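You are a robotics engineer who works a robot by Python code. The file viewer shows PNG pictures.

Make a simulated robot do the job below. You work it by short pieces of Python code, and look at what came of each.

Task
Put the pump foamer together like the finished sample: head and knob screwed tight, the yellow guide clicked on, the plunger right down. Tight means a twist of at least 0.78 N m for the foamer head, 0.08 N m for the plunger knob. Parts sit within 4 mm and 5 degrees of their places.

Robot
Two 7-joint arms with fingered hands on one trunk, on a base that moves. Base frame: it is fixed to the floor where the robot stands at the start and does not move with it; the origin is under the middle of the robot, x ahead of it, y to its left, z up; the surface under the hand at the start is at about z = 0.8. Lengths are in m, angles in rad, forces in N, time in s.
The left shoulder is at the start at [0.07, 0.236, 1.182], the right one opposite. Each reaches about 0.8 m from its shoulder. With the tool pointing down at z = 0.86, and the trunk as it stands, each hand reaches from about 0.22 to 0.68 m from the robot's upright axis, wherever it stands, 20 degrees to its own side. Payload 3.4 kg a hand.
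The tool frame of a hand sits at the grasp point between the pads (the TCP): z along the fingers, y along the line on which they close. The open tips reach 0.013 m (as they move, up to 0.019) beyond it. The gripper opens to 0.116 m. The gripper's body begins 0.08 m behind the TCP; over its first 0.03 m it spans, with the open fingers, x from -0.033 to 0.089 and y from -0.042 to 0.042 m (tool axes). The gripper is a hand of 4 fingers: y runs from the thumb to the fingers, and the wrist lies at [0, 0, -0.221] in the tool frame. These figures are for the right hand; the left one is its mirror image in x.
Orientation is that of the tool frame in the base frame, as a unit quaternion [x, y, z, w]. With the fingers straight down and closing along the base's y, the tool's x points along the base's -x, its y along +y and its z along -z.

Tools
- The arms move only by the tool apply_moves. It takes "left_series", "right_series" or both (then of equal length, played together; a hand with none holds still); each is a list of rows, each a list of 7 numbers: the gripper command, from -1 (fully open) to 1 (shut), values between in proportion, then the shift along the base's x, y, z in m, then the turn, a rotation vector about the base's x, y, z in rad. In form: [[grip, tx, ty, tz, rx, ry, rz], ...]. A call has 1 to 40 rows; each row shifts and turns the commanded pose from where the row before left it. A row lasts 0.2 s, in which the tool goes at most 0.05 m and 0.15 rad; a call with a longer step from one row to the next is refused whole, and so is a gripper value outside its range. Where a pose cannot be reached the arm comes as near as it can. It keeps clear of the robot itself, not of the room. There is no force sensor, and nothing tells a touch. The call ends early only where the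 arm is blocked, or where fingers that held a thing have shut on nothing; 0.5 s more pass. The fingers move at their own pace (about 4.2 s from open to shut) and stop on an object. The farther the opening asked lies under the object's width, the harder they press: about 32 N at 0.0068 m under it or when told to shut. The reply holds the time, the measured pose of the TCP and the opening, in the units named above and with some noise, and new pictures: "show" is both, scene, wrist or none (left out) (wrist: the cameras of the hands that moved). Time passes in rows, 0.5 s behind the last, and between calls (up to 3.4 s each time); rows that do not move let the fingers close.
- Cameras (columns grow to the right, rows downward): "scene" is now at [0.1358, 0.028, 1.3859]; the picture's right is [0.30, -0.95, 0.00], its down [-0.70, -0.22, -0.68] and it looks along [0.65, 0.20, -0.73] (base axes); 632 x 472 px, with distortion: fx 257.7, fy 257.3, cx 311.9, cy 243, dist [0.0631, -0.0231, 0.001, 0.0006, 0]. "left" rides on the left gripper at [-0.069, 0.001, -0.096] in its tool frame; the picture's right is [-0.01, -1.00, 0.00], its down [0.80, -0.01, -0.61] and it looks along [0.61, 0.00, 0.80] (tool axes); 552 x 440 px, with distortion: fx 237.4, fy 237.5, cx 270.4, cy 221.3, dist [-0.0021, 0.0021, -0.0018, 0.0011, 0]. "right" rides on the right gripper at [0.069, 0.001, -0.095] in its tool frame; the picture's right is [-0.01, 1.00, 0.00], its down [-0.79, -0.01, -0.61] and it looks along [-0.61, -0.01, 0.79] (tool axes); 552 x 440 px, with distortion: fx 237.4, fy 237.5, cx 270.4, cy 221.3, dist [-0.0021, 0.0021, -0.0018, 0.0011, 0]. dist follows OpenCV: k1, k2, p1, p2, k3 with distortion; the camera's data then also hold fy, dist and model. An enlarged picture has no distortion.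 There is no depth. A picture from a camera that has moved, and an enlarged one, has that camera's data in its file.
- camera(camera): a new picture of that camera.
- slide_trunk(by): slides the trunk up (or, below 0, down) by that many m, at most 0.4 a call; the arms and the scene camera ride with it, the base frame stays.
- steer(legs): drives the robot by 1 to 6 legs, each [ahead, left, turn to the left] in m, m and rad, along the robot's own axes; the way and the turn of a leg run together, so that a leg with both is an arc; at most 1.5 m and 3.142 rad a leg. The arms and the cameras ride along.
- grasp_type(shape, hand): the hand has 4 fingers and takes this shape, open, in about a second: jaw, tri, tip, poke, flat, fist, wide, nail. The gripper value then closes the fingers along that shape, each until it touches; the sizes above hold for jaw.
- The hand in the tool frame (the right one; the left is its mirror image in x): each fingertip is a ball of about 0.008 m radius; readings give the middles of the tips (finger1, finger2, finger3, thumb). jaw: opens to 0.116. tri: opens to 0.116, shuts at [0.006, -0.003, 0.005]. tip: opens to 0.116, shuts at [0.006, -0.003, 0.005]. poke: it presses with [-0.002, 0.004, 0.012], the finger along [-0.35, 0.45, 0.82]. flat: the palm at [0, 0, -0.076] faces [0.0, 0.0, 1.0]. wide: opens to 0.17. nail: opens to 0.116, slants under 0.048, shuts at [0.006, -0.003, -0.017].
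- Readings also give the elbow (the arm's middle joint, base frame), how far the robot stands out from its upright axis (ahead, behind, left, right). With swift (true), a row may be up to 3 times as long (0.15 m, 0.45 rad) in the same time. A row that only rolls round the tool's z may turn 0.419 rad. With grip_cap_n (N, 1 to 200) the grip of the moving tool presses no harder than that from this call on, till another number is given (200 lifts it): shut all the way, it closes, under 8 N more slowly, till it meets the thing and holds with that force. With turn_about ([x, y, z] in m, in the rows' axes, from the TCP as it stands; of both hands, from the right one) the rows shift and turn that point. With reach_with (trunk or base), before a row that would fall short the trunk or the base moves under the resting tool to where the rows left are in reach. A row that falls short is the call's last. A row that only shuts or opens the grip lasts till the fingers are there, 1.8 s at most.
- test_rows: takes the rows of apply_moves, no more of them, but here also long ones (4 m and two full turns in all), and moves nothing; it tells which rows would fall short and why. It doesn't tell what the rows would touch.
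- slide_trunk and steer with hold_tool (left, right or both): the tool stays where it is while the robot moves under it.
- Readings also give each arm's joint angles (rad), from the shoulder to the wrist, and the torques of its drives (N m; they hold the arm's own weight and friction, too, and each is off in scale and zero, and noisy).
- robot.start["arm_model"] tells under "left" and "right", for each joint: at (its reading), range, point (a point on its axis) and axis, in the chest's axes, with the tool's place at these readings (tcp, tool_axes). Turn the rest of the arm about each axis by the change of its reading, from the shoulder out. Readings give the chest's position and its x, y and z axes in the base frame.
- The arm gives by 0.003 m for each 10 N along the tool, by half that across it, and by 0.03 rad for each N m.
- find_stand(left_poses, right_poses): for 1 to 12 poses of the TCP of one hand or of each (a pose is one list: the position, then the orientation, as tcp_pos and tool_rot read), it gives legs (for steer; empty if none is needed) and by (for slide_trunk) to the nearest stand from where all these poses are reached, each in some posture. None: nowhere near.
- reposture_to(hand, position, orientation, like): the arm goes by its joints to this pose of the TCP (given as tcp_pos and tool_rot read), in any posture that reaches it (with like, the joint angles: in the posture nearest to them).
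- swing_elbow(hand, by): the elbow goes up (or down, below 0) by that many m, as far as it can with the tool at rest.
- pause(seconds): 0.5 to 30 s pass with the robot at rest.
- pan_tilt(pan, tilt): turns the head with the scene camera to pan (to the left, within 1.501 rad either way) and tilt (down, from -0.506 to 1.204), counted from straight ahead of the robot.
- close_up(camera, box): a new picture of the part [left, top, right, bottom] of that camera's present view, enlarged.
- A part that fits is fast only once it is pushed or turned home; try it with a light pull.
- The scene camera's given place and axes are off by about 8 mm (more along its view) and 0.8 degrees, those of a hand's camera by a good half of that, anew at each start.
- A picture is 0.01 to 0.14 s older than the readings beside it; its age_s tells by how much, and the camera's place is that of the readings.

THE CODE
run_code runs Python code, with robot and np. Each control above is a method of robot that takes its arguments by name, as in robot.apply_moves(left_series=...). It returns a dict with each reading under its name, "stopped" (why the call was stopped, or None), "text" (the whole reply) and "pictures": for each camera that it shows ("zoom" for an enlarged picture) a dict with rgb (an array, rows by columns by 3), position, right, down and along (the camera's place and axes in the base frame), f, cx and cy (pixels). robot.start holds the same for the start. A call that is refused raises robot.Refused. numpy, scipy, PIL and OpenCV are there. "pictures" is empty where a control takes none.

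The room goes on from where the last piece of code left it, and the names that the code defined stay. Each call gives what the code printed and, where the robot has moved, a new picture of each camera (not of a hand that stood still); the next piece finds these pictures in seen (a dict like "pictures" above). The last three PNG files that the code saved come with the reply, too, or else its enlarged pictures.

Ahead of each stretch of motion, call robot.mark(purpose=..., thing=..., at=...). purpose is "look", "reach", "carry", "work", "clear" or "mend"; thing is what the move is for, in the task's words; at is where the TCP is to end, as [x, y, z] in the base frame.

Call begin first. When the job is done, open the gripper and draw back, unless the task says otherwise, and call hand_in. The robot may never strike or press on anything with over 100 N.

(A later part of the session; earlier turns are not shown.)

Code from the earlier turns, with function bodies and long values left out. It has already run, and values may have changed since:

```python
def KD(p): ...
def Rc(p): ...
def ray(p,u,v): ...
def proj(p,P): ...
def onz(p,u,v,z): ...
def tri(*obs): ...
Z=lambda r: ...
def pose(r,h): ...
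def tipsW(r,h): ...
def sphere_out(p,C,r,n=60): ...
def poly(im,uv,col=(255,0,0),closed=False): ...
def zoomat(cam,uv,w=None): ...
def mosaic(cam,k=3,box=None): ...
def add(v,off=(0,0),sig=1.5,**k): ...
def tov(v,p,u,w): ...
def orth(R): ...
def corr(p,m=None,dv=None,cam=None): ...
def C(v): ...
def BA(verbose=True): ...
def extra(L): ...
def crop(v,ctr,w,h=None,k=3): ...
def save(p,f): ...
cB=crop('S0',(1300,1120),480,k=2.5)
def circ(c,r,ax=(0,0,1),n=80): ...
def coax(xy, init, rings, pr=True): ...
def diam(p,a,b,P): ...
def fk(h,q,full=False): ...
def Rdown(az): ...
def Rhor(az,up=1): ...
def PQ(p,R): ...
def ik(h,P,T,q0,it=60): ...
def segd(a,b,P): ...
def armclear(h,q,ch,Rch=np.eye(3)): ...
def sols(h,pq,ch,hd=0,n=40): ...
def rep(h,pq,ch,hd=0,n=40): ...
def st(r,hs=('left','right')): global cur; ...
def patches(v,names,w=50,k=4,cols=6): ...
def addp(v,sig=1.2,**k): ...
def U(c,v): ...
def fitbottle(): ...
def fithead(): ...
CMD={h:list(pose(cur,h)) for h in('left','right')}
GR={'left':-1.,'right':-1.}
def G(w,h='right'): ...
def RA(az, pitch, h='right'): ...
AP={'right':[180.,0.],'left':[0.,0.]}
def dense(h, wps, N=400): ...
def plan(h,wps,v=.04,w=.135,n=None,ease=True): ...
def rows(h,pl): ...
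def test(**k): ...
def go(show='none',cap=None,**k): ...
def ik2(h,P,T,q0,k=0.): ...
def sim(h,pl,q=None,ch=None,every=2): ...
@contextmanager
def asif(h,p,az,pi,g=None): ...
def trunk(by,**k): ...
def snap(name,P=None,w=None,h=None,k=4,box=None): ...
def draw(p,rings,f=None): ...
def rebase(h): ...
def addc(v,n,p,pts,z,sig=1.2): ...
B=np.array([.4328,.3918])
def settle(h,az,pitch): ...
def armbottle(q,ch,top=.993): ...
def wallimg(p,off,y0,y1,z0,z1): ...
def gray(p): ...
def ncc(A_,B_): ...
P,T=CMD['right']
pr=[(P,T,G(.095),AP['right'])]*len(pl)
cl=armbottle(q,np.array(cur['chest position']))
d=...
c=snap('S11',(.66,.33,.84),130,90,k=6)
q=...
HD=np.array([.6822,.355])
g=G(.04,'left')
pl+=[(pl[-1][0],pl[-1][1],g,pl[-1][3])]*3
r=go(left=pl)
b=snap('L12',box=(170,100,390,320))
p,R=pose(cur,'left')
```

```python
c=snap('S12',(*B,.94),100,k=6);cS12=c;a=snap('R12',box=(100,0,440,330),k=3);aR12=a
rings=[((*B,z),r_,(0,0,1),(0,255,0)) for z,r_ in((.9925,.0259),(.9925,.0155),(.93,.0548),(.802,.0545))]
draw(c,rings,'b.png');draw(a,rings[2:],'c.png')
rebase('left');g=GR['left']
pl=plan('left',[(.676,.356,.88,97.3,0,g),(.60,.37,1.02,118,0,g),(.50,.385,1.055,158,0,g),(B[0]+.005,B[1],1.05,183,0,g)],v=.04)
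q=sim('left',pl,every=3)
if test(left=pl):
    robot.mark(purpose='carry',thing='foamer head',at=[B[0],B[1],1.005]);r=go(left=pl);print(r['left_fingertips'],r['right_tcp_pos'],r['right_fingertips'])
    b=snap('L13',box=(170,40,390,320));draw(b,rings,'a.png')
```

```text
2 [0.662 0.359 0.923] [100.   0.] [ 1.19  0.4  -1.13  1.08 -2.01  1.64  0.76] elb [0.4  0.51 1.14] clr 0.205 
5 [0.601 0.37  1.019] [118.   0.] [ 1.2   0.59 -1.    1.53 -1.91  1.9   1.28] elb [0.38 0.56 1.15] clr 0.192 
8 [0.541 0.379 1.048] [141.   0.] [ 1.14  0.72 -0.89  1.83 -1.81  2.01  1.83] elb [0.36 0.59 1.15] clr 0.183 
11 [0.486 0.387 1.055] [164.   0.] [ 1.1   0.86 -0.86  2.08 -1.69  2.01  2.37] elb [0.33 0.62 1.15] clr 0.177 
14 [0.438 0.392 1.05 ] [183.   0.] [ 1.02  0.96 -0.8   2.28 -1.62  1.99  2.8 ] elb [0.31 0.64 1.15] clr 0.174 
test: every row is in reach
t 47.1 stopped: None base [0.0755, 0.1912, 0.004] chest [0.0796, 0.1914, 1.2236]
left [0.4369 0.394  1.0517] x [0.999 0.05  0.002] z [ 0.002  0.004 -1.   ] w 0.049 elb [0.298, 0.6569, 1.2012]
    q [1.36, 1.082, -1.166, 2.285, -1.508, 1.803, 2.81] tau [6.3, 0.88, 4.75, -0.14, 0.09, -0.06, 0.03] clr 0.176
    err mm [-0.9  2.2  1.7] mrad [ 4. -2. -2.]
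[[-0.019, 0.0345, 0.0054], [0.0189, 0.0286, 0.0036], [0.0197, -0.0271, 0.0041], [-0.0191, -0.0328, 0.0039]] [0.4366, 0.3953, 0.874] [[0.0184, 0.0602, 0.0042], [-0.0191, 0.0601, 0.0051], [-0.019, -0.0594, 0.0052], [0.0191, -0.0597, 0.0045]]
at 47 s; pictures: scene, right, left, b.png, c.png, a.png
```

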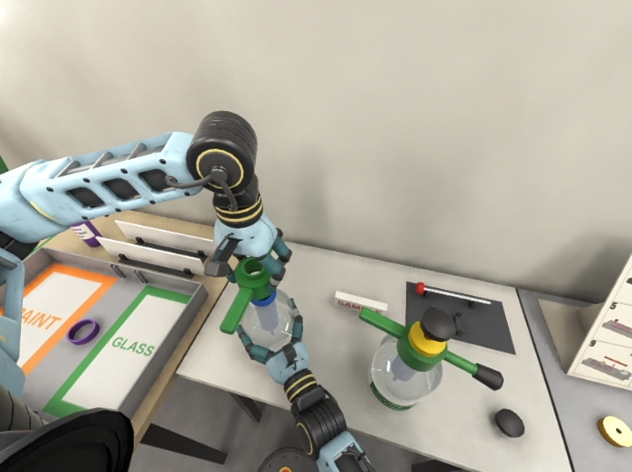

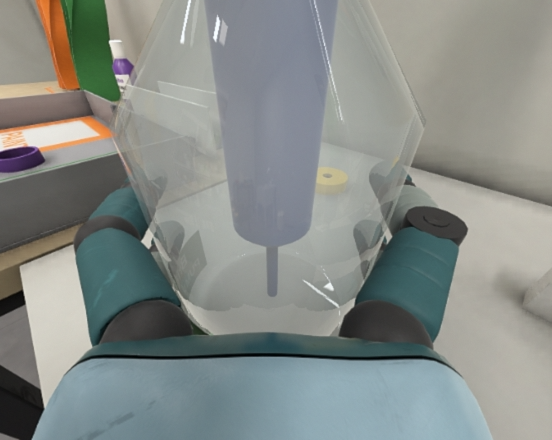

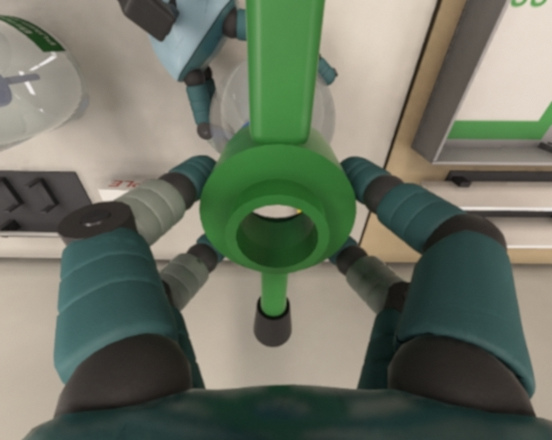

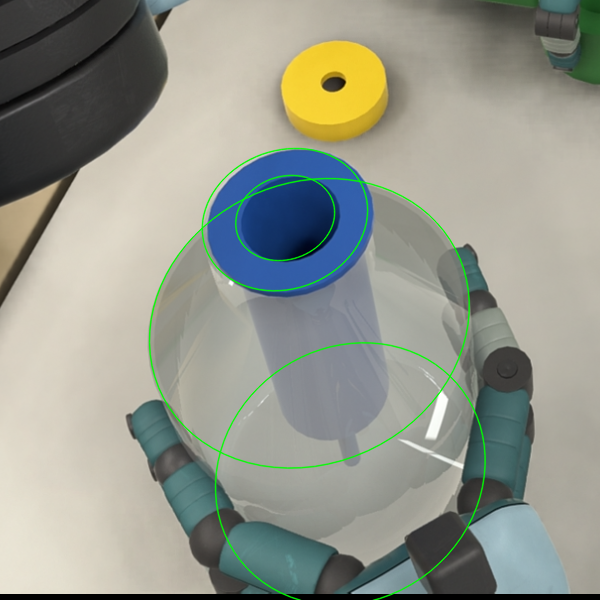

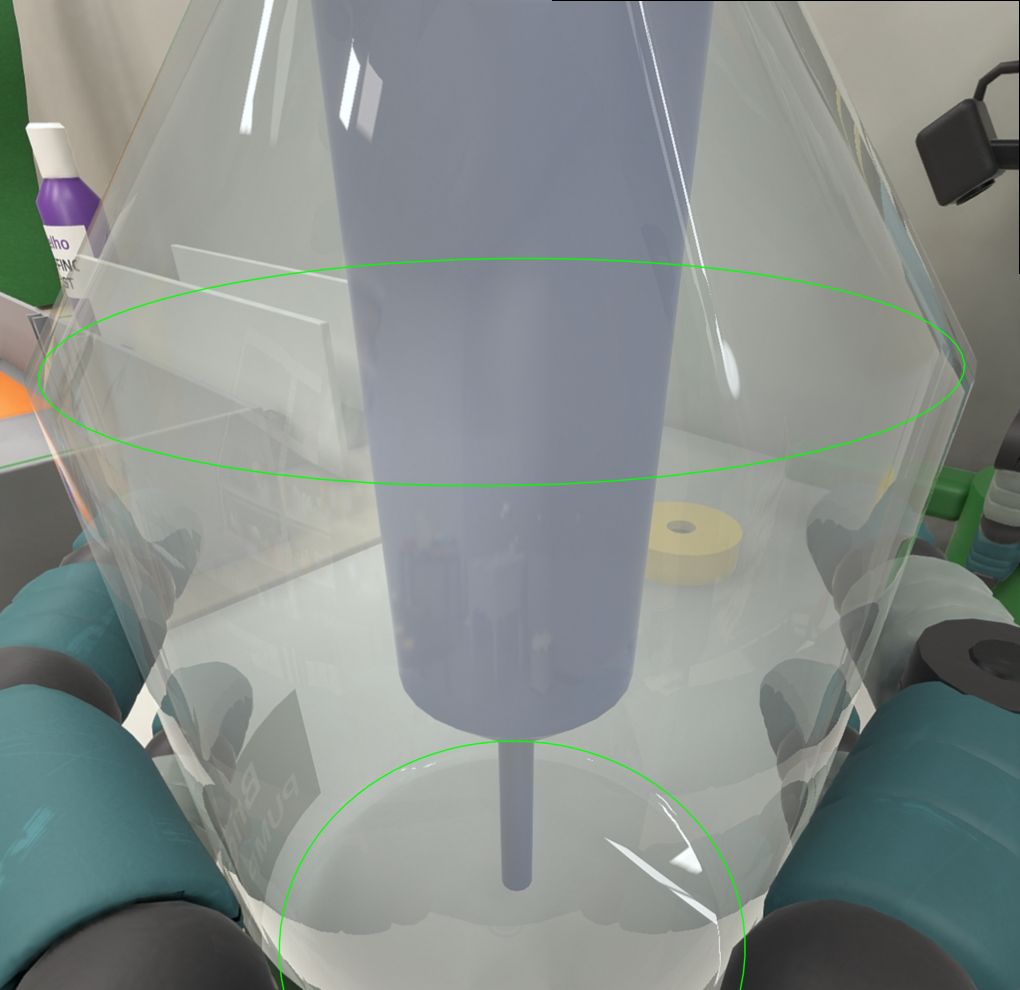

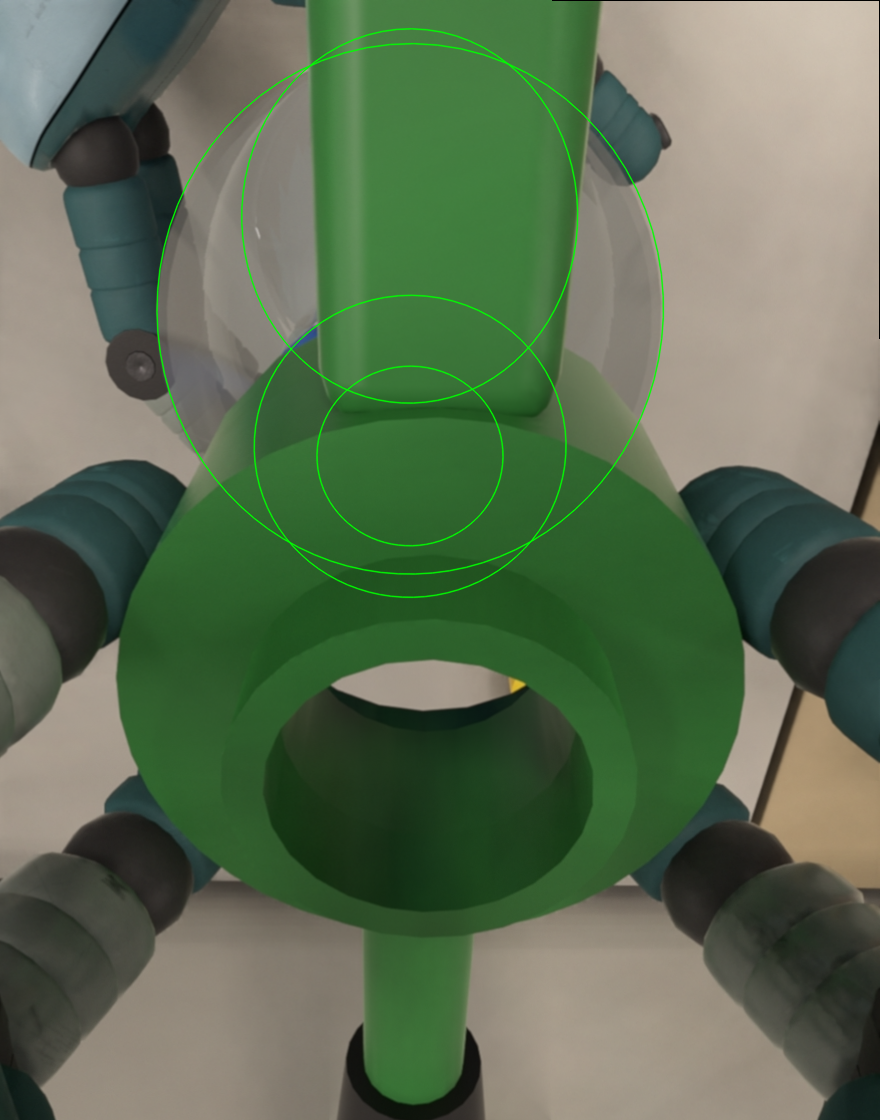

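```python
p,R=pose(cur,'left')
HL=[('zc',.0155,b,[(263,790),(330,687),(432,660),(528,686),(593,790),(535,875),(428,911),(315,873)]),('zt',.033,b,[(117,680),(745,670),(250,470),(430,418),(620,478),(230,860),(630,860)])]
d=coax(B,dict(zc=1.077,zt=1.065),HL);print(R.T@(np.array([d['x'],d['y'],d['zt']])-p))
c=snap('S13',(*B,1.02),100,k=6);c=crop(c,(*B,1.025),400,k=2.5)
draw(c,[((d['x'],d['y'],d['zc']),.0155),((d['x'],d['y'],d['zt']),.033),((d['x'],d['y'],d['zt']-.04),.033),((B[0],B[1]-.0018,.9925),.026,(0,0,1),(255,255,0))],'a.png')
coax(B,{},[(.9925,.0155,cS12,[(240,224),(296,177),(339,213),(284,261)])])
```

```text
{'x': 0.4333, 'y': 0.3937, 'zc': 1.076, 'zt': 1.0632} rms mm 0.43
[-0.0036  0.0001 -0.0115]
{'x': 0.4328, 'y': 0.3901} rms mm 0.14
at 47 s; pictures: a.png
```

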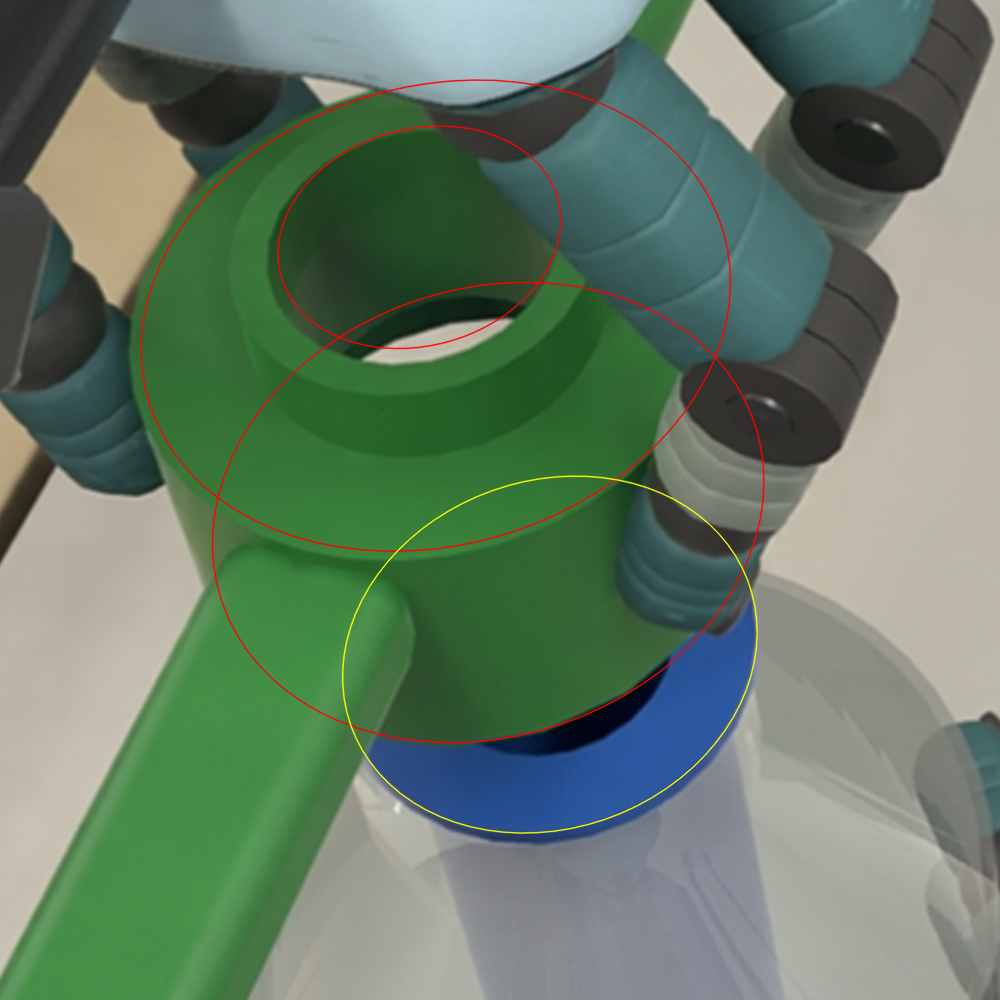

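```python
HO=np.array([-.0043,.0003,0])
def tcpfor(xy,z,az,off): return np.r_[xy,z]-RA(az,0,'left')@off
rebase('left');g=GR['left']
pl=plan('left',[(*tcpfor((.4328,.3906),1.032,183,HO),183,0,g),(*tcpfor((.4328,.3906),1.023,183,HO),183,0,g)],v=.01)
robot.mark(purpose='carry',thing='foamer head',at=[B[0],B[1],1.005]);r=go(left=pl)
p,R=pose(r,'left');print('head axis',p+R@HO)
if np.linalg.norm((p+R@HO)[:2]-[.4328,.3906])<.0012:
    rebase('left');pl=plan('left',[(*tcpfor((.4328,.3908),1.019,183,HO),183,0,g),(*tcpfor(B,1.015,183,HO),183,0,g),(*tcpfor(B,1.009,183,HO),183,0,g)],v=.003);r=go(left=pl)
    p,R=pose(r,'left');print('head axis',p+R@HO)
print(r['left_fingertips'],r['right_tcp_pos'],r['right_joint torques'])
```

```text
t 48.4 stopped: None base [0.0755, 0.1912, 0.004] chest [0.0795, 0.1914, 1.2236]
left [0.4376 0.3903 1.0245] x [0.999 0.05  0.002] z [ 0.002  0.004 -1.   ] w 0.0491 elb [0.2939, 0.6537, 1.1944]
    q [1.3, 1.08, -1.21, 2.295, -1.592, 1.749, 2.808] tau [6.58, 2.02, 4.9, 0.78, 0.16, -0.05, 0.09] clr 0.156
    err mm [ 0.5 -0.8  1.5] mrad [ 4. -2. -2.]
head axis [0.4333 0.3898 1.0245]
t 50.5 stopped: None base [0.0755, 0.1912, 0.004] chest [0.0789, 0.1929, 1.2248]
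left [0.4371 0.3923 1.0075] x [ 0.999  0.054 -0.   ] z [ 0.    -0.006 -1.   ] w 0.049 elb [0.2932, 0.6584, 1.1893]
    q [1.265, 1.101, -1.227, 2.3, -1.628, 1.709, 2.798] tau [5.48, 2.34, 4.06, 0.68, 0.3, 0.24, 0.13] clr 0.153
    err mm [ 0.  -0.  -1.5] mrad [-6. -0.  2.]
head axis [0.4328 0.3918 1.0075]
[[-0.0193, 0.0342, 0.0039], [0.0189, 0.0286, 0.0036], [0.0197, -0.0271, 0.0041], [-0.0191, -0.0328, 0.0039]] [0.4358, 0.3955, 0.8762] [2.37, -5.1, -1.59, 4.97, 0.02, 0.6, 0.21]
at 50 s; pictures: scene, right, left
```

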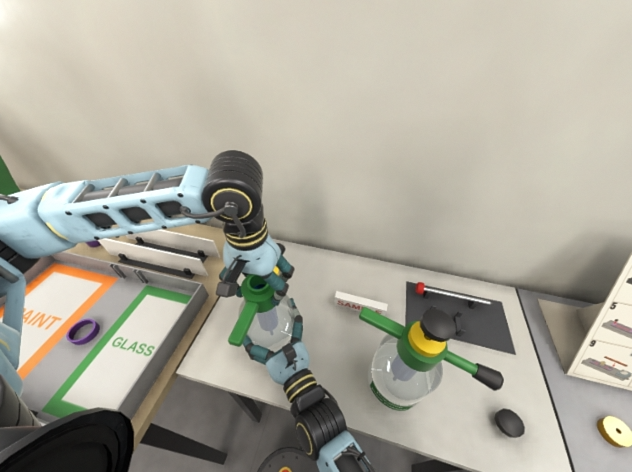

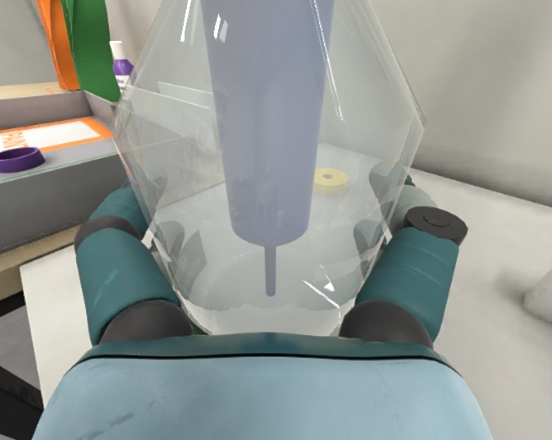

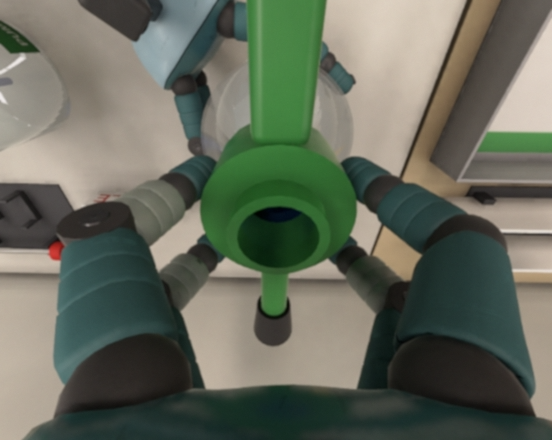

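```python
def azof(h):
    R=pose(cur,h)[1];x=R[:,0]*(1 if h=='right' else -1);a=np.degrees(np.arctan2(x[1],x[0]));return a+360*np.round((AP[h][0]-a)/360)
def screw(h,daz,dz0,dz,off,axis,step=8.3,cap=None):
    az=azof(h);settle(h,az,0);z0=CMD[h][0][2];n=int(np.ceil(abs(daz)/step));pl=[]
    for i in range(1,n+1):
        a=az+daz*i/n;T=RA(a,0,h);pl.append((np.r_[axis,z0+dz0*min(1,i/min(n,2))+dz*i/n]-T@off,T,GR[h],[a,0]))
    r=go(cap=cap,**{h:pl});p,R=pose(r,h);o='right' if h=='left' else 'left'
    print('    az %.1f (asked %.1f)'%(azof(h),az+daz),'axis',p+R@off,'tips',r[h+'_fingertips']);print('    other',r[o+'_tcp_pos'],pose(r,o)[1][:,2].round(3),r[o+'_joint torques'])
    return r
def headview(n):
    c=snap(n,(*B,.97),105,k=6);return c
c0=headview('S14')
robot.mark(purpose='work',thing='foamer head',at=[B[0],B[1],1.0])
r=screw('left',-100,-.003,-.001,HO,B)
c=headview('S15');rings=[((*B,z),r_,(0,0,1),(255,0,0)) for z,r_ in((1.011,.033),(.971,.033),(.93,.0548))]
save(np.hstack([draw(c0,rings)[:620],draw(c,rings)[:620]]),'a.png')
```

```text
t 53.8 stopped: None base [0.0755, 0.1912, 0.004] chest [0.0783, 0.1899, 1.2238]
left [0.4325 0.3864 1.0063] x [-0.119 -0.993  0.001] z [-0.001 -0.001 -1.   ] w 0.0492 elb [0.2974, 0.6542, 1.1897]
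    q [1.288, 1.091, -1.258, 2.311, -1.627, 1.702, 1.08] tau [3.28, 2.24, 1.85, 0.86, -0.11, 0.01, -0.02] clr 0.145
    err mm [-0.1 -1.1  2.8] mrad [-1.  1.  2.]
    az 83.2 (asked 83.1) axis [0.4327 0.3907 1.0063] tips [[-0.0193, 0.0342, 0.0039], [0.0189, 0.0286, 0.0036], [0.0197, -0.0271, 0.0041], [-0.0191, -0.0328, 0.0039]]
    other [0.4356, 0.3952, 0.8761] [ 0.669  0.743 -0.003] [2.81, -6.7, -1.92, 5.4, -0.07, 1.05, 0.18]
at 54 s; pictures: scene, right, left, a.png
```

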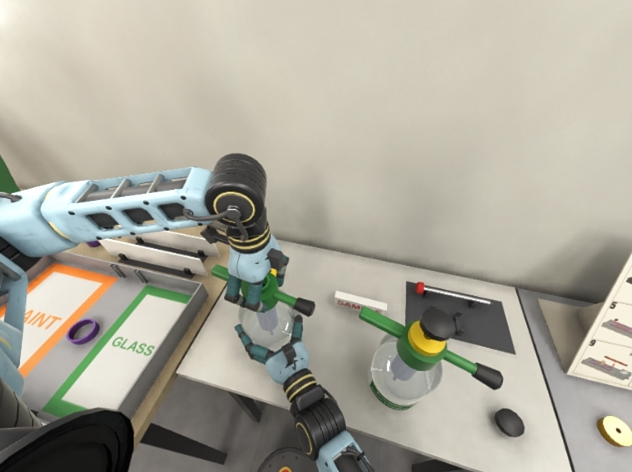

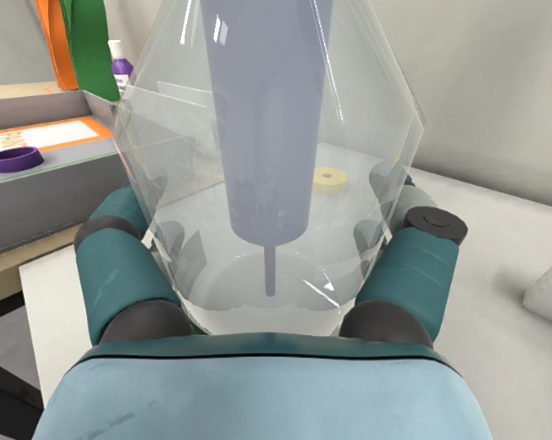

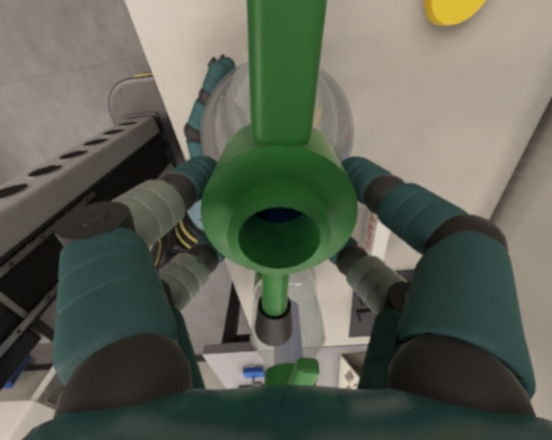

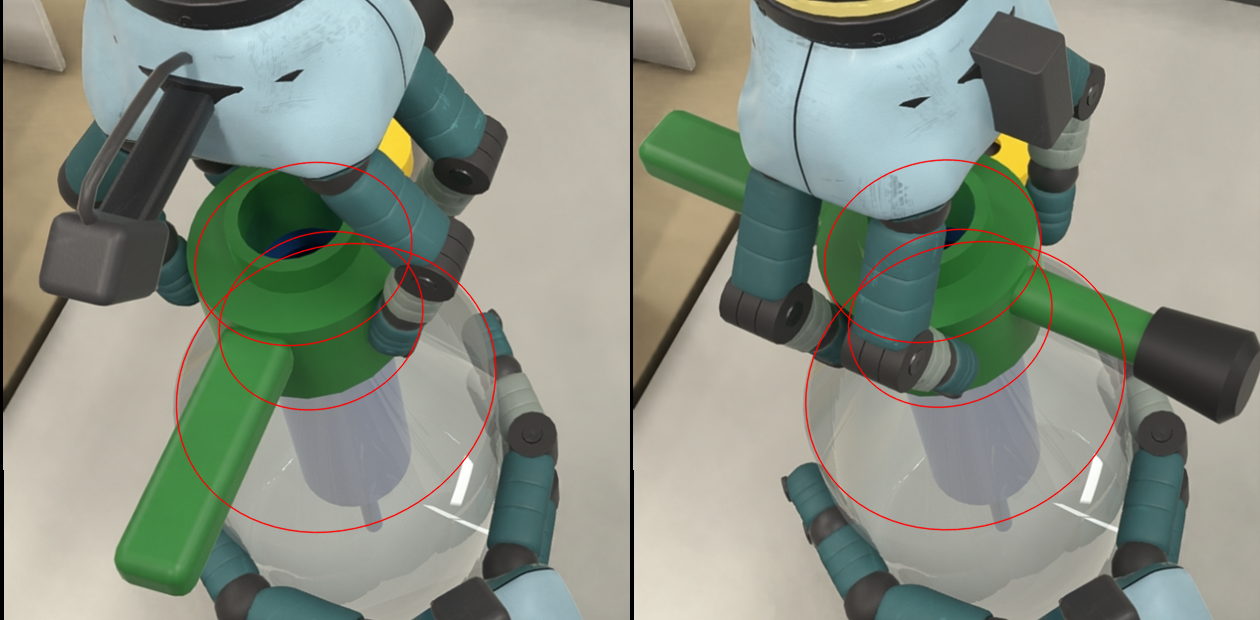

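```python
AX=np.array([.4327,.3913])
r=screw('left',-225,-.0015,-.0025,HO,AX)
c=headview('S16');draw(c,rings,'a.png')
```

```text
t 60.1 stopped: None base [0.0755, 0.1912, 0.004] chest [0.0782, 0.19, 1.2243]
left [0.4366 0.3943 1.0043] x [0.786 0.618 0.001] z [-0.001  0.004 -1.   ] w 0.0492 elb [0.2913, 0.6614, 1.1941]
    q [1.304, 1.112, -1.285, 2.297, -1.628, 1.686, -2.88] tau [2.59, 1.84, 0.89, 0.85, 0.34, 0.24, -0.03] clr 0.150
    err mm [0.7 0.1 2. ] mrad [ 4.  1. -0.]
    az -141.8 (asked -141.8) axis [0.4334 0.3914 1.0043] tips [[-0.0193, 0.0342, 0.0039], [0.019, 0.0285, 0.0038], [0.0197, -0.0271, 0.0041], [-0.0191, -0.0328, 0.0039]]
    other [0.4355, 0.395, 0.8761] [ 0.668  0.744 -0.001] [2.89, -6.37, -1.92, 6.01, -0.13, 1.18, 0.14]
at 60 s; pictures: scene, right, left, a.png
```

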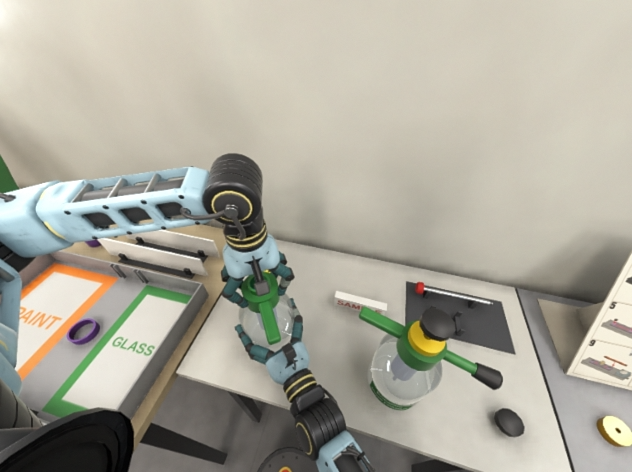

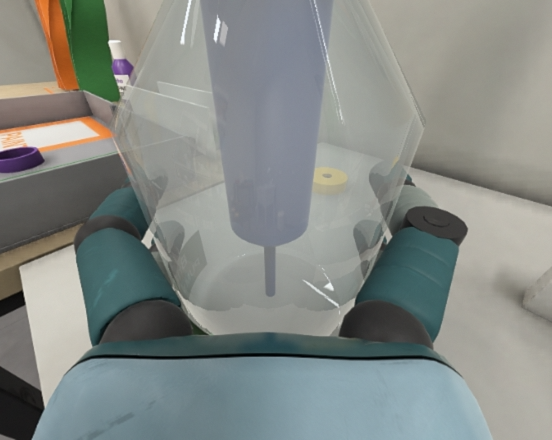

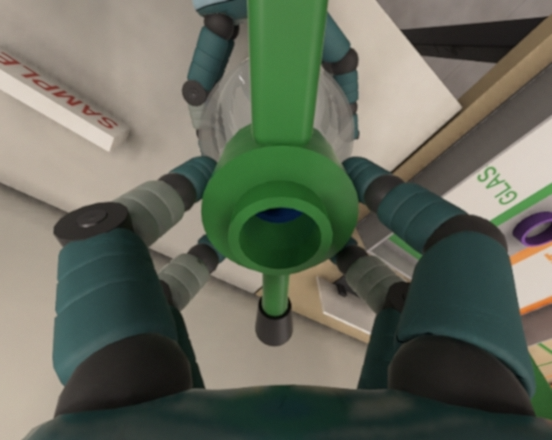

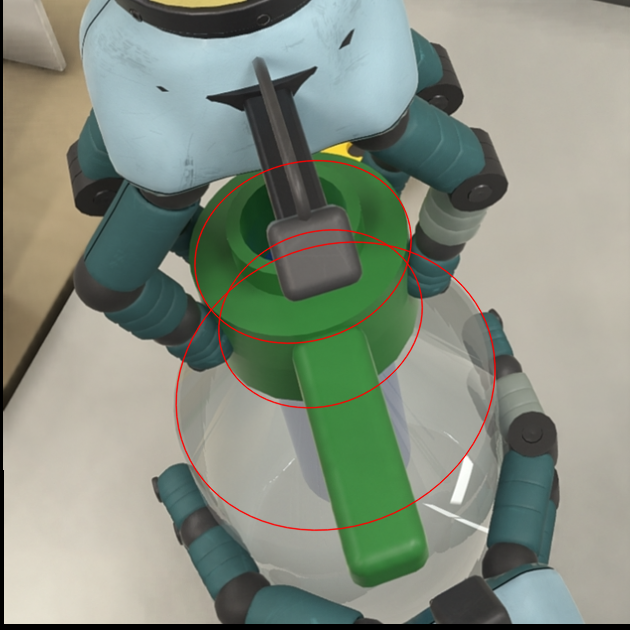

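```python
def rewind(h,axis,daz,wopen,zup,zgrip,wshut,wait=4,waitc=3,cap=None):
    az=azof(h);settle(h,az,0);p=CMD[h][0];T=RA(az,0,h);go_=G(wopen,h);pl=[]
    for i in range(wait):
        t=max(0,(i-wait+3))/2;pl.append((p+(np.r_[axis,p[2]]-p)*t+[0,0,.001*min(i+1,2)],T,go_,[az,0]))
    if zup>p[2]+.004:
        for t in(.5,1): pl.append((np.r_[axis,p[2]+(zup-p[2])*t],T,go_,[az,0]))
    P=pl[-1][0];n=int(np.ceil(abs(daz)/22.5))+1;wt=np.ones(n);wt[0]=wt[-1]=.5
    for t in np.cumsum(wt)/wt.sum(): a=az+daz*t;pl.append((P,RA(a,0,h),go_,[a,0]))
    T=pl[-1][1]
    for t in((.5,1) if abs(zgrip-P[2])>.004 else (1,)): pl.append((np.r_[axis,P[2]+(zgrip-P[2])*t],T,go_ if wshut is None else G(wshut,h),[a,0]))
    if wshut is not None: pl+=[pl[-1]]*waitc
    if test(**{h:pl}):
        r=go(cap=cap,**{h:pl});print('    az %.1f'%azof(h),r[h+'_fingertips']);return r
robot.mark(purpose='work',thing='foamer head',at=[B[0],B[1],1.003])
r=rewind('left',AX,334.5,.074,1.036,1.004,None)
c=headview('S17');draw(c,rings,'a.png')
```

```text
test: every row is in reach
t 65.4 stopped: None base [0.0755, 0.1912, 0.004] chest [0.0791, 0.1912, 1.2235]
left [0.4323 0.3922 0.9987] x [ 0.977  0.215 -0.006] z [-0.006  0.003 -1.   ] w 0.0753 elb [0.293, 0.6598, 1.1979]
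    q [1.34, 1.112, -1.34, 2.311, -1.628, 1.663, 2.974] tau [5.89, 1.91, 4.45, 0.95, 0.12, -0.1, 0.09] clr 0.145
    err mm [-0.4  0.9 -5.3] mrad [ 3.  6. -5.]
    az 192.4 [[-0.0187, 0.0461, 0.0053], [0.0182, 0.0458, 0.0048], [0.0191, -0.0449, 0.0051], [-0.0195, -0.0453, 0.0047]]
at 65 s; pictures: scene, left, a.png
```

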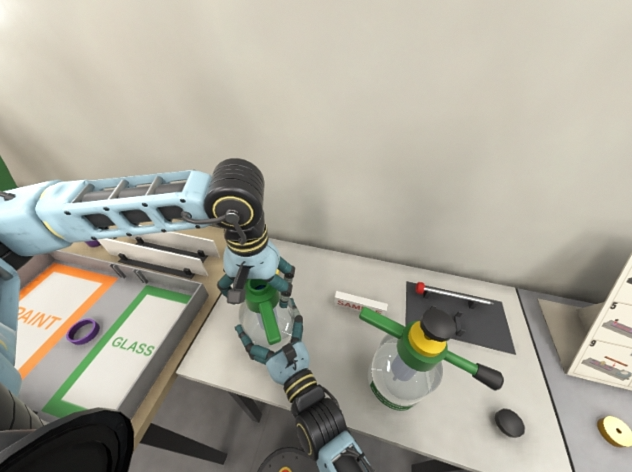

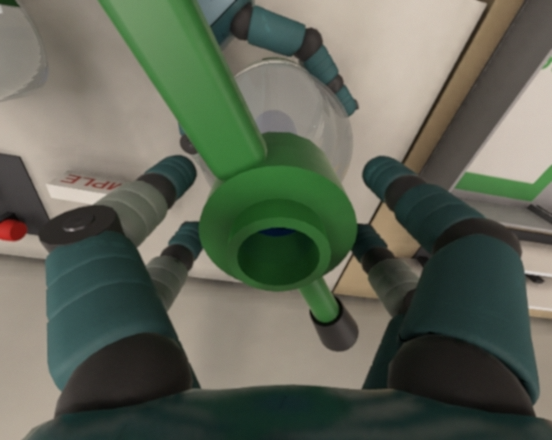

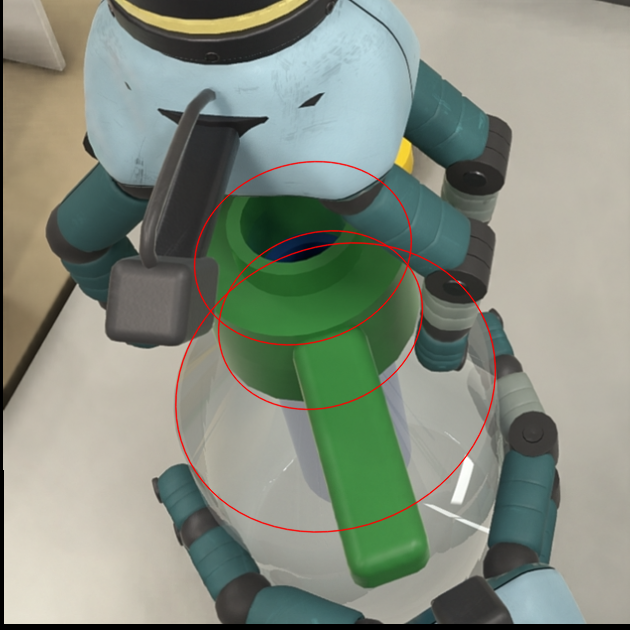

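```python
def farwall(p,uv,xy,r):
    o,d_=ray(p,*uv);e=o[:2]-xy;A_=d_[:2]@d_[:2];b_=e@d_[:2];t=(-b_+np.sqrt(b_*b_-A_*(e@e-r*r)))/A_;return o+t*d_
bb=C('L13');xy=np.array([.4333,.3937]);print([farwall(bb,uv,xy,.0155)[2].round(4) for uv in[(428,911),(430,731)]])
b=snap('L17',box=(190,150,370,300),k=6);save(np.clip(b['rgb'].astype(float)*2.2,0,255).astype(np.uint8),'a.png')
coax((.42,.1),dict(zb=.97,zt=1.01,r=.033,zg=1.028,rg=.025,zk=1.074,rk=.022,zgb=1.014),[
 ('zt','r',U(cB,'S0'),[(392,400),(430,480),(500,517),(570,528),(650,516),(720,470),(752,390)]),('zb','r',U(cB,'S0'),[(407,572),(447,618),(510,648),(585,656),(655,640),(705,605)]),
 ('zg','rg',U(cB,'S0'),[(433,325),(470,400),(570,432),(670,405),(716,325)]),('zgb','rg',U(cB,'S0'),[(470,448),(570,483),(660,460)]),
 ('zk','rk',U(cB,'S0'),[(451,143),(472,98),(521,62),(585,47),(651,58),(700,93),(719,141),(699,191),(649,226),(585,239),(521,226),(471,191)]),
 ('zt','r',C('R0'),[(1342,460),(1380,345),(1450,293),(1530,277),(1600,303),(1638,360),(1370,555),(1450,589)]),('zg','rg',C('R0'),[(1395,490),(1440,385),(1540,331),(1605,350),(1420,555)]),
 ('zk','rk',C('R0'),[(1742,489),(1731,429),(1686,397),(1619,397),(1551,427),(1500,480),(1479,543),(1497,603),(1548,642),(1670,611),(1720,553)])])
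```

```text
[np.float64(1.0767), np.float64(1.0454)]
{'x': 0.4223, 'y': 0.1047, 'zb': 0.9728, 'zt': 1.0123, 'r': 0.0331, 'zg': 1.0293, 'rg': 0.025, 'zk': 1.0749, 'rk': 0.0218, 'zgb': 1.0153} rms mm 0.47
at 65 s; pictures: a.png
```

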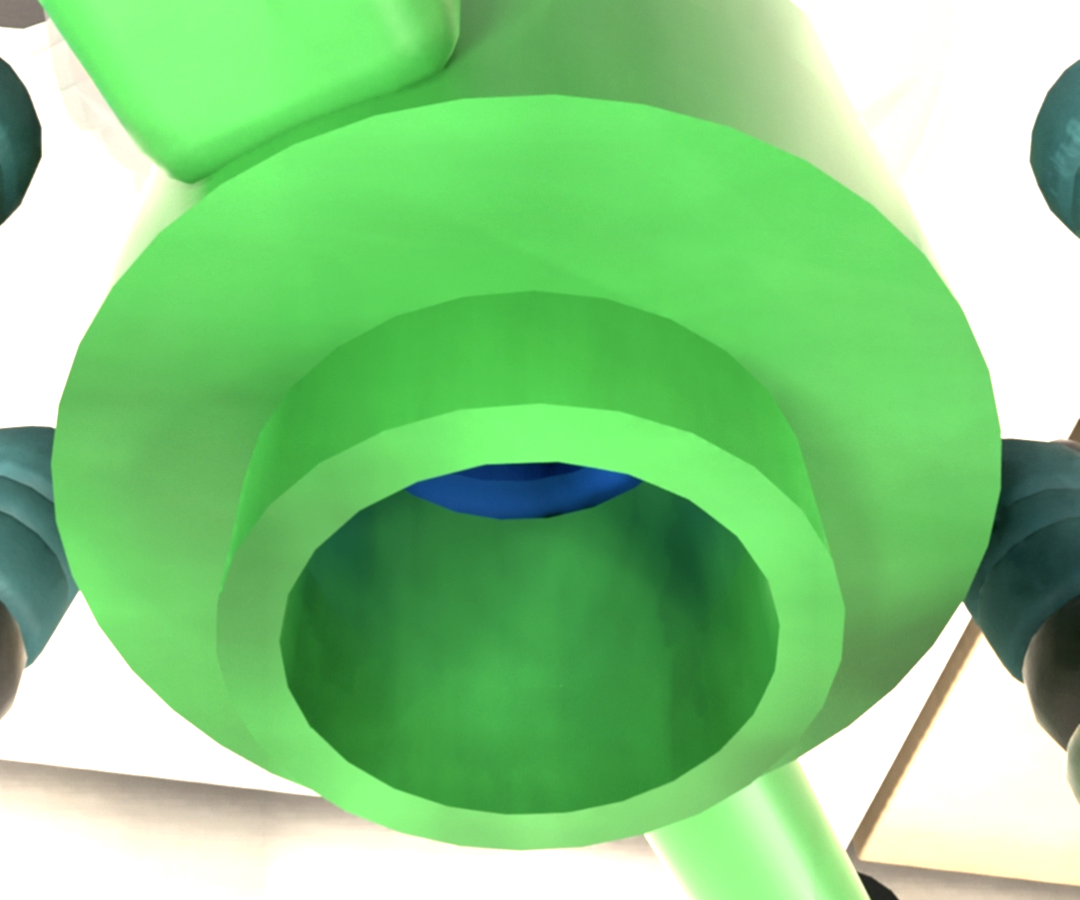

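```python
d=coax(AX,dict(zc=1.028,zt=1.016),[('zc',.0155,b,[(280,640),(545,462),(779,635),(530,814),(315,552),(745,545)]),('zt',.033,b,[(52,465),(1001,465),(530,95),(200,765),(850,735)])])
xy=np.array([d['x'],d['y']]);print([farwall(b,uv,xy,.0155)[2].round(4) for uv in[(530,814),(530,519),(530,482)]])
settle('left',azof('left'),0)
def screw(h,daz,dz0,dz,off,axis,step=8.3,cap=None,pre=0,g=None):
    az=AP[h][0];z0=CMD[h][0][2];n=int(np.ceil(abs(daz)/step));g=GR[h] if g is None else g
    T=RA(az,0,h);pl=[(np.r_[axis,z0]-T@off,T,g,[az,0])]*pre
    for i in range(1,n+1):
        a=az+daz*i/n;T=RA(a,0,h);pl.append((np.r_[axis,z0+dz0*min(1,i/min(n,2))+dz*i/n]-T@off,T,g,[a,0]))
    r=go(cap=cap,**{h:pl});p,R=pose(r,h);o='right' if h=='left' else 'left'
    print('    az %.1f (asked %.1f)'%(azof(h),az+daz),'axis',p+R@off,'tips',r[h+'_fingertips']);print('    other',r[o+'_tcp_pos'],pose(r,o)[1][:,2].round(3),r[o+'_joint torques'],r[o+'_width'])
    return r
HO=np.zeros(3);AX=np.array([.4325,.3918])
robot.mark(purpose='work',thing='foamer head',at=[B[0],B[1],.996])
r=screw('left',-170,0,-.002,HO,AX,pre=5,g=G(.04,'left'))
b=snap('L18',box=(190,150,370,300),k=6);save(np.clip(b['rgb'].astype(float)*2.,0,255).astype(np.uint8),'a.png')
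```

```text
{'x': 0.4315, 'y': 0.3929, 'zc': 1.0297, 'zt': 1.0191} rms mm 0.47
[np.float64(1.0299), np.float64(0.9982), np.float64(0.9931)]
t 71.2 stopped: None base [0.0755, 0.1912, 0.004] chest [0.0795, 0.1911, 1.2233]
left [0.4319 0.391  0.9975] x [-0.925 -0.379 -0.   ] z [-0.     0.002 -1.   ] w 0.0484 elb [0.2922, 0.658, 1.1994]
    q [1.36, 1.117, -1.367, 2.316, -1.63, 1.646, 0.005] tau [5.85, 2.03, 4.42, 1.21, 0.54, 0.38, -0.02] clr 0.144
    err mm [-0.6 -0.8  0.8] mrad [ 2.  0. -2.]
    az 22.3 (asked 22.4) axis [0.4319 0.391  0.9975] tips [[-0.0193, 0.0319, 0.0041], [0.0185, 0.0328, 0.0042], [0.0194, -0.0325, 0.0042], [-0.0191, -0.0318, 0.0031]]
    other [0.4355, 0.3945, 0.876] [ 0.668  0.744 -0.002] [2.89, -6.16, -0.75, 4.93, 0.2, 0.72, 0.35] 0.1048
at 71 s; pictures: scene, right, left, a.png
```

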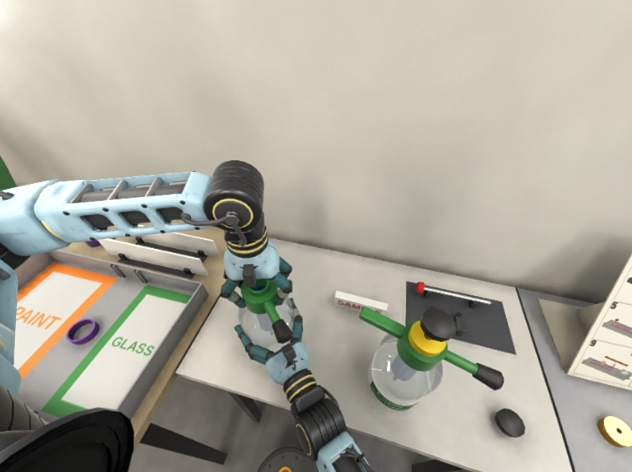

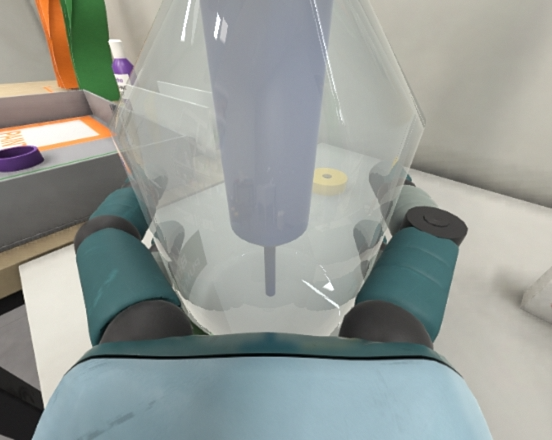

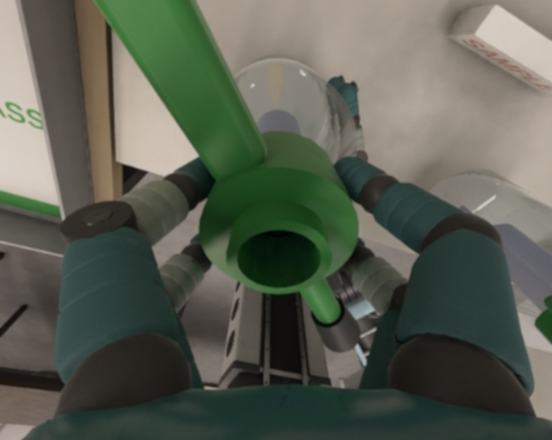

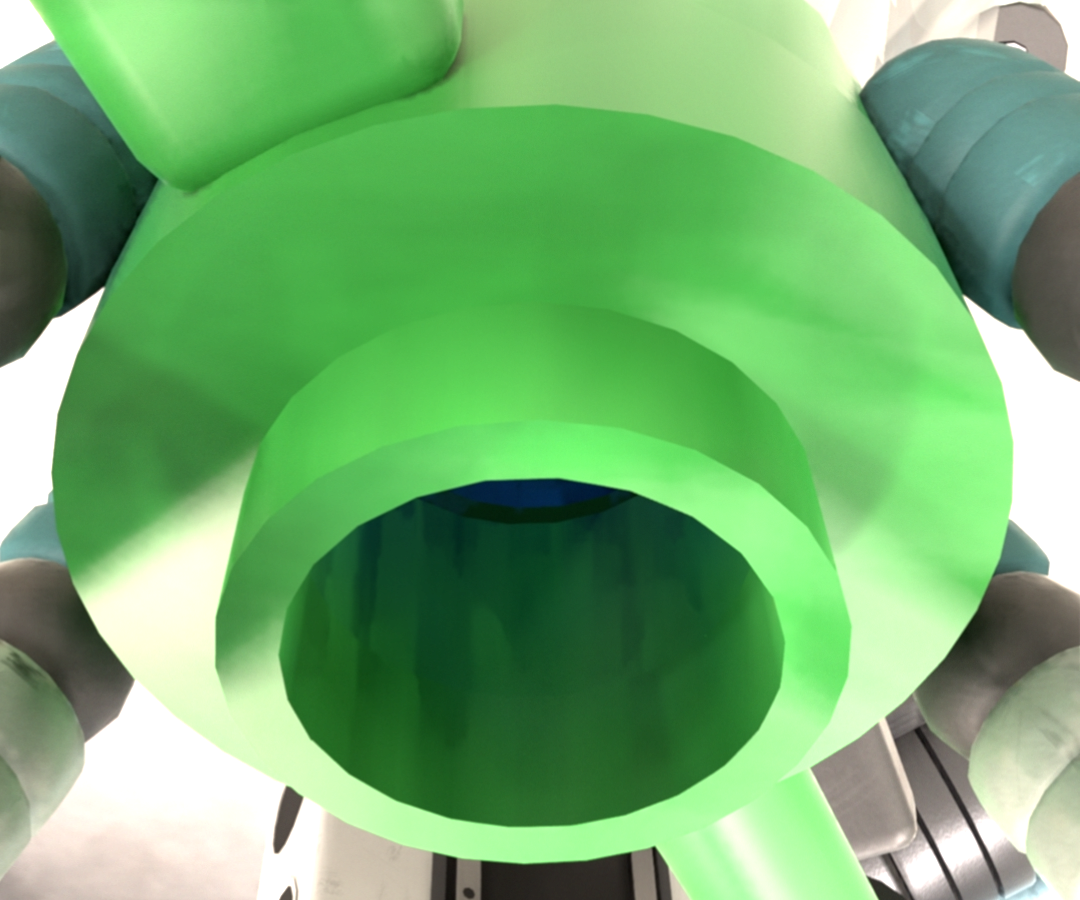

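```python
r=screw('left',-112,0,-.0012,HO,AX)
if r['left_joint torques'][6]>-.25: r=screw('left',-55,0,-.0006,HO,AX)
b=snap('L19',box=(190,150,370,300),k=6);save(np.clip(b['rgb'].astype(float)*2.,0,255).astype(np.uint8),'a.png')
```

```text
t 74.9 stopped: None base [0.0755, 0.1912, 0.004] chest [0.0781, 0.1905, 1.2248]
left [0.4326 0.3911 0.9951] x [-0.006  1.     0.004] z [ 0.004  0.004 -1.   ] w 0.0484 elb [0.2895, 0.6603, 1.2028]
    q [1.382, 1.122, -1.403, 2.321, -1.641, 1.627, -1.944] tau [5.74, 2.16, 4.57, 0.65, 0.42, 0.43, 0.01] clr 0.143
    err mm [ 0.1 -0.7 -0.4] mrad [ 4. -4. -1.]
    az -89.7 (asked -89.6) axis [0.4326 0.3911 0.9951] tips [[-0.0193, 0.0319, 0.0041], [0.0185, 0.0328, 0.0042], [0.0194, -0.0325, 0.0042], [-0.0189, -0.031, 0.004]]
    other [0.4356, 0.3945, 0.8757] [ 0.669  0.743 -0.002] [2.21, -5.36, -0.83, 3.9, 0.09, 0.4, 0.22] 0.1048
t 76.9 stopped: None base [0.0755, 0.1912, 0.004] chest [0.0803, 0.1911, 1.2235]
left [0.4328 0.3918 0.9948] x [0.815 0.579 0.004] z [ 0.008 -0.004 -1.   ] w 0.0484 elb [0.288, 0.6611, 1.2076]
    q [1.419, 1.133, -1.436, 2.323, -1.627, 1.607, -2.909] tau [6.37, 1.44, 4.38, 0.58, 0.15, 0.49, 0.02] clr 0.145
    err mm [ 0.3  0.  -0.1] mrad [-4. -8. -0.]
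    az -144.6 (asked -144.6) axis [0.4328 0.3918 0.9948] tips [[-0.0193, 0.0319, 0.0041], [0.0185, 0.0328, 0.0042], [0.0194, -0.0325, 0.0042], [-0.0189, -0.031, 0.004]]
    other [0.4358, 0.3946, 0.8757] [ 0.669  0.743 -0.003] [1.84, -4.6, -1.22, 4.59, 0.06, 0.43, 0.22] 0.1048
at 77 s; pictures: scene, right, left, a.png
```

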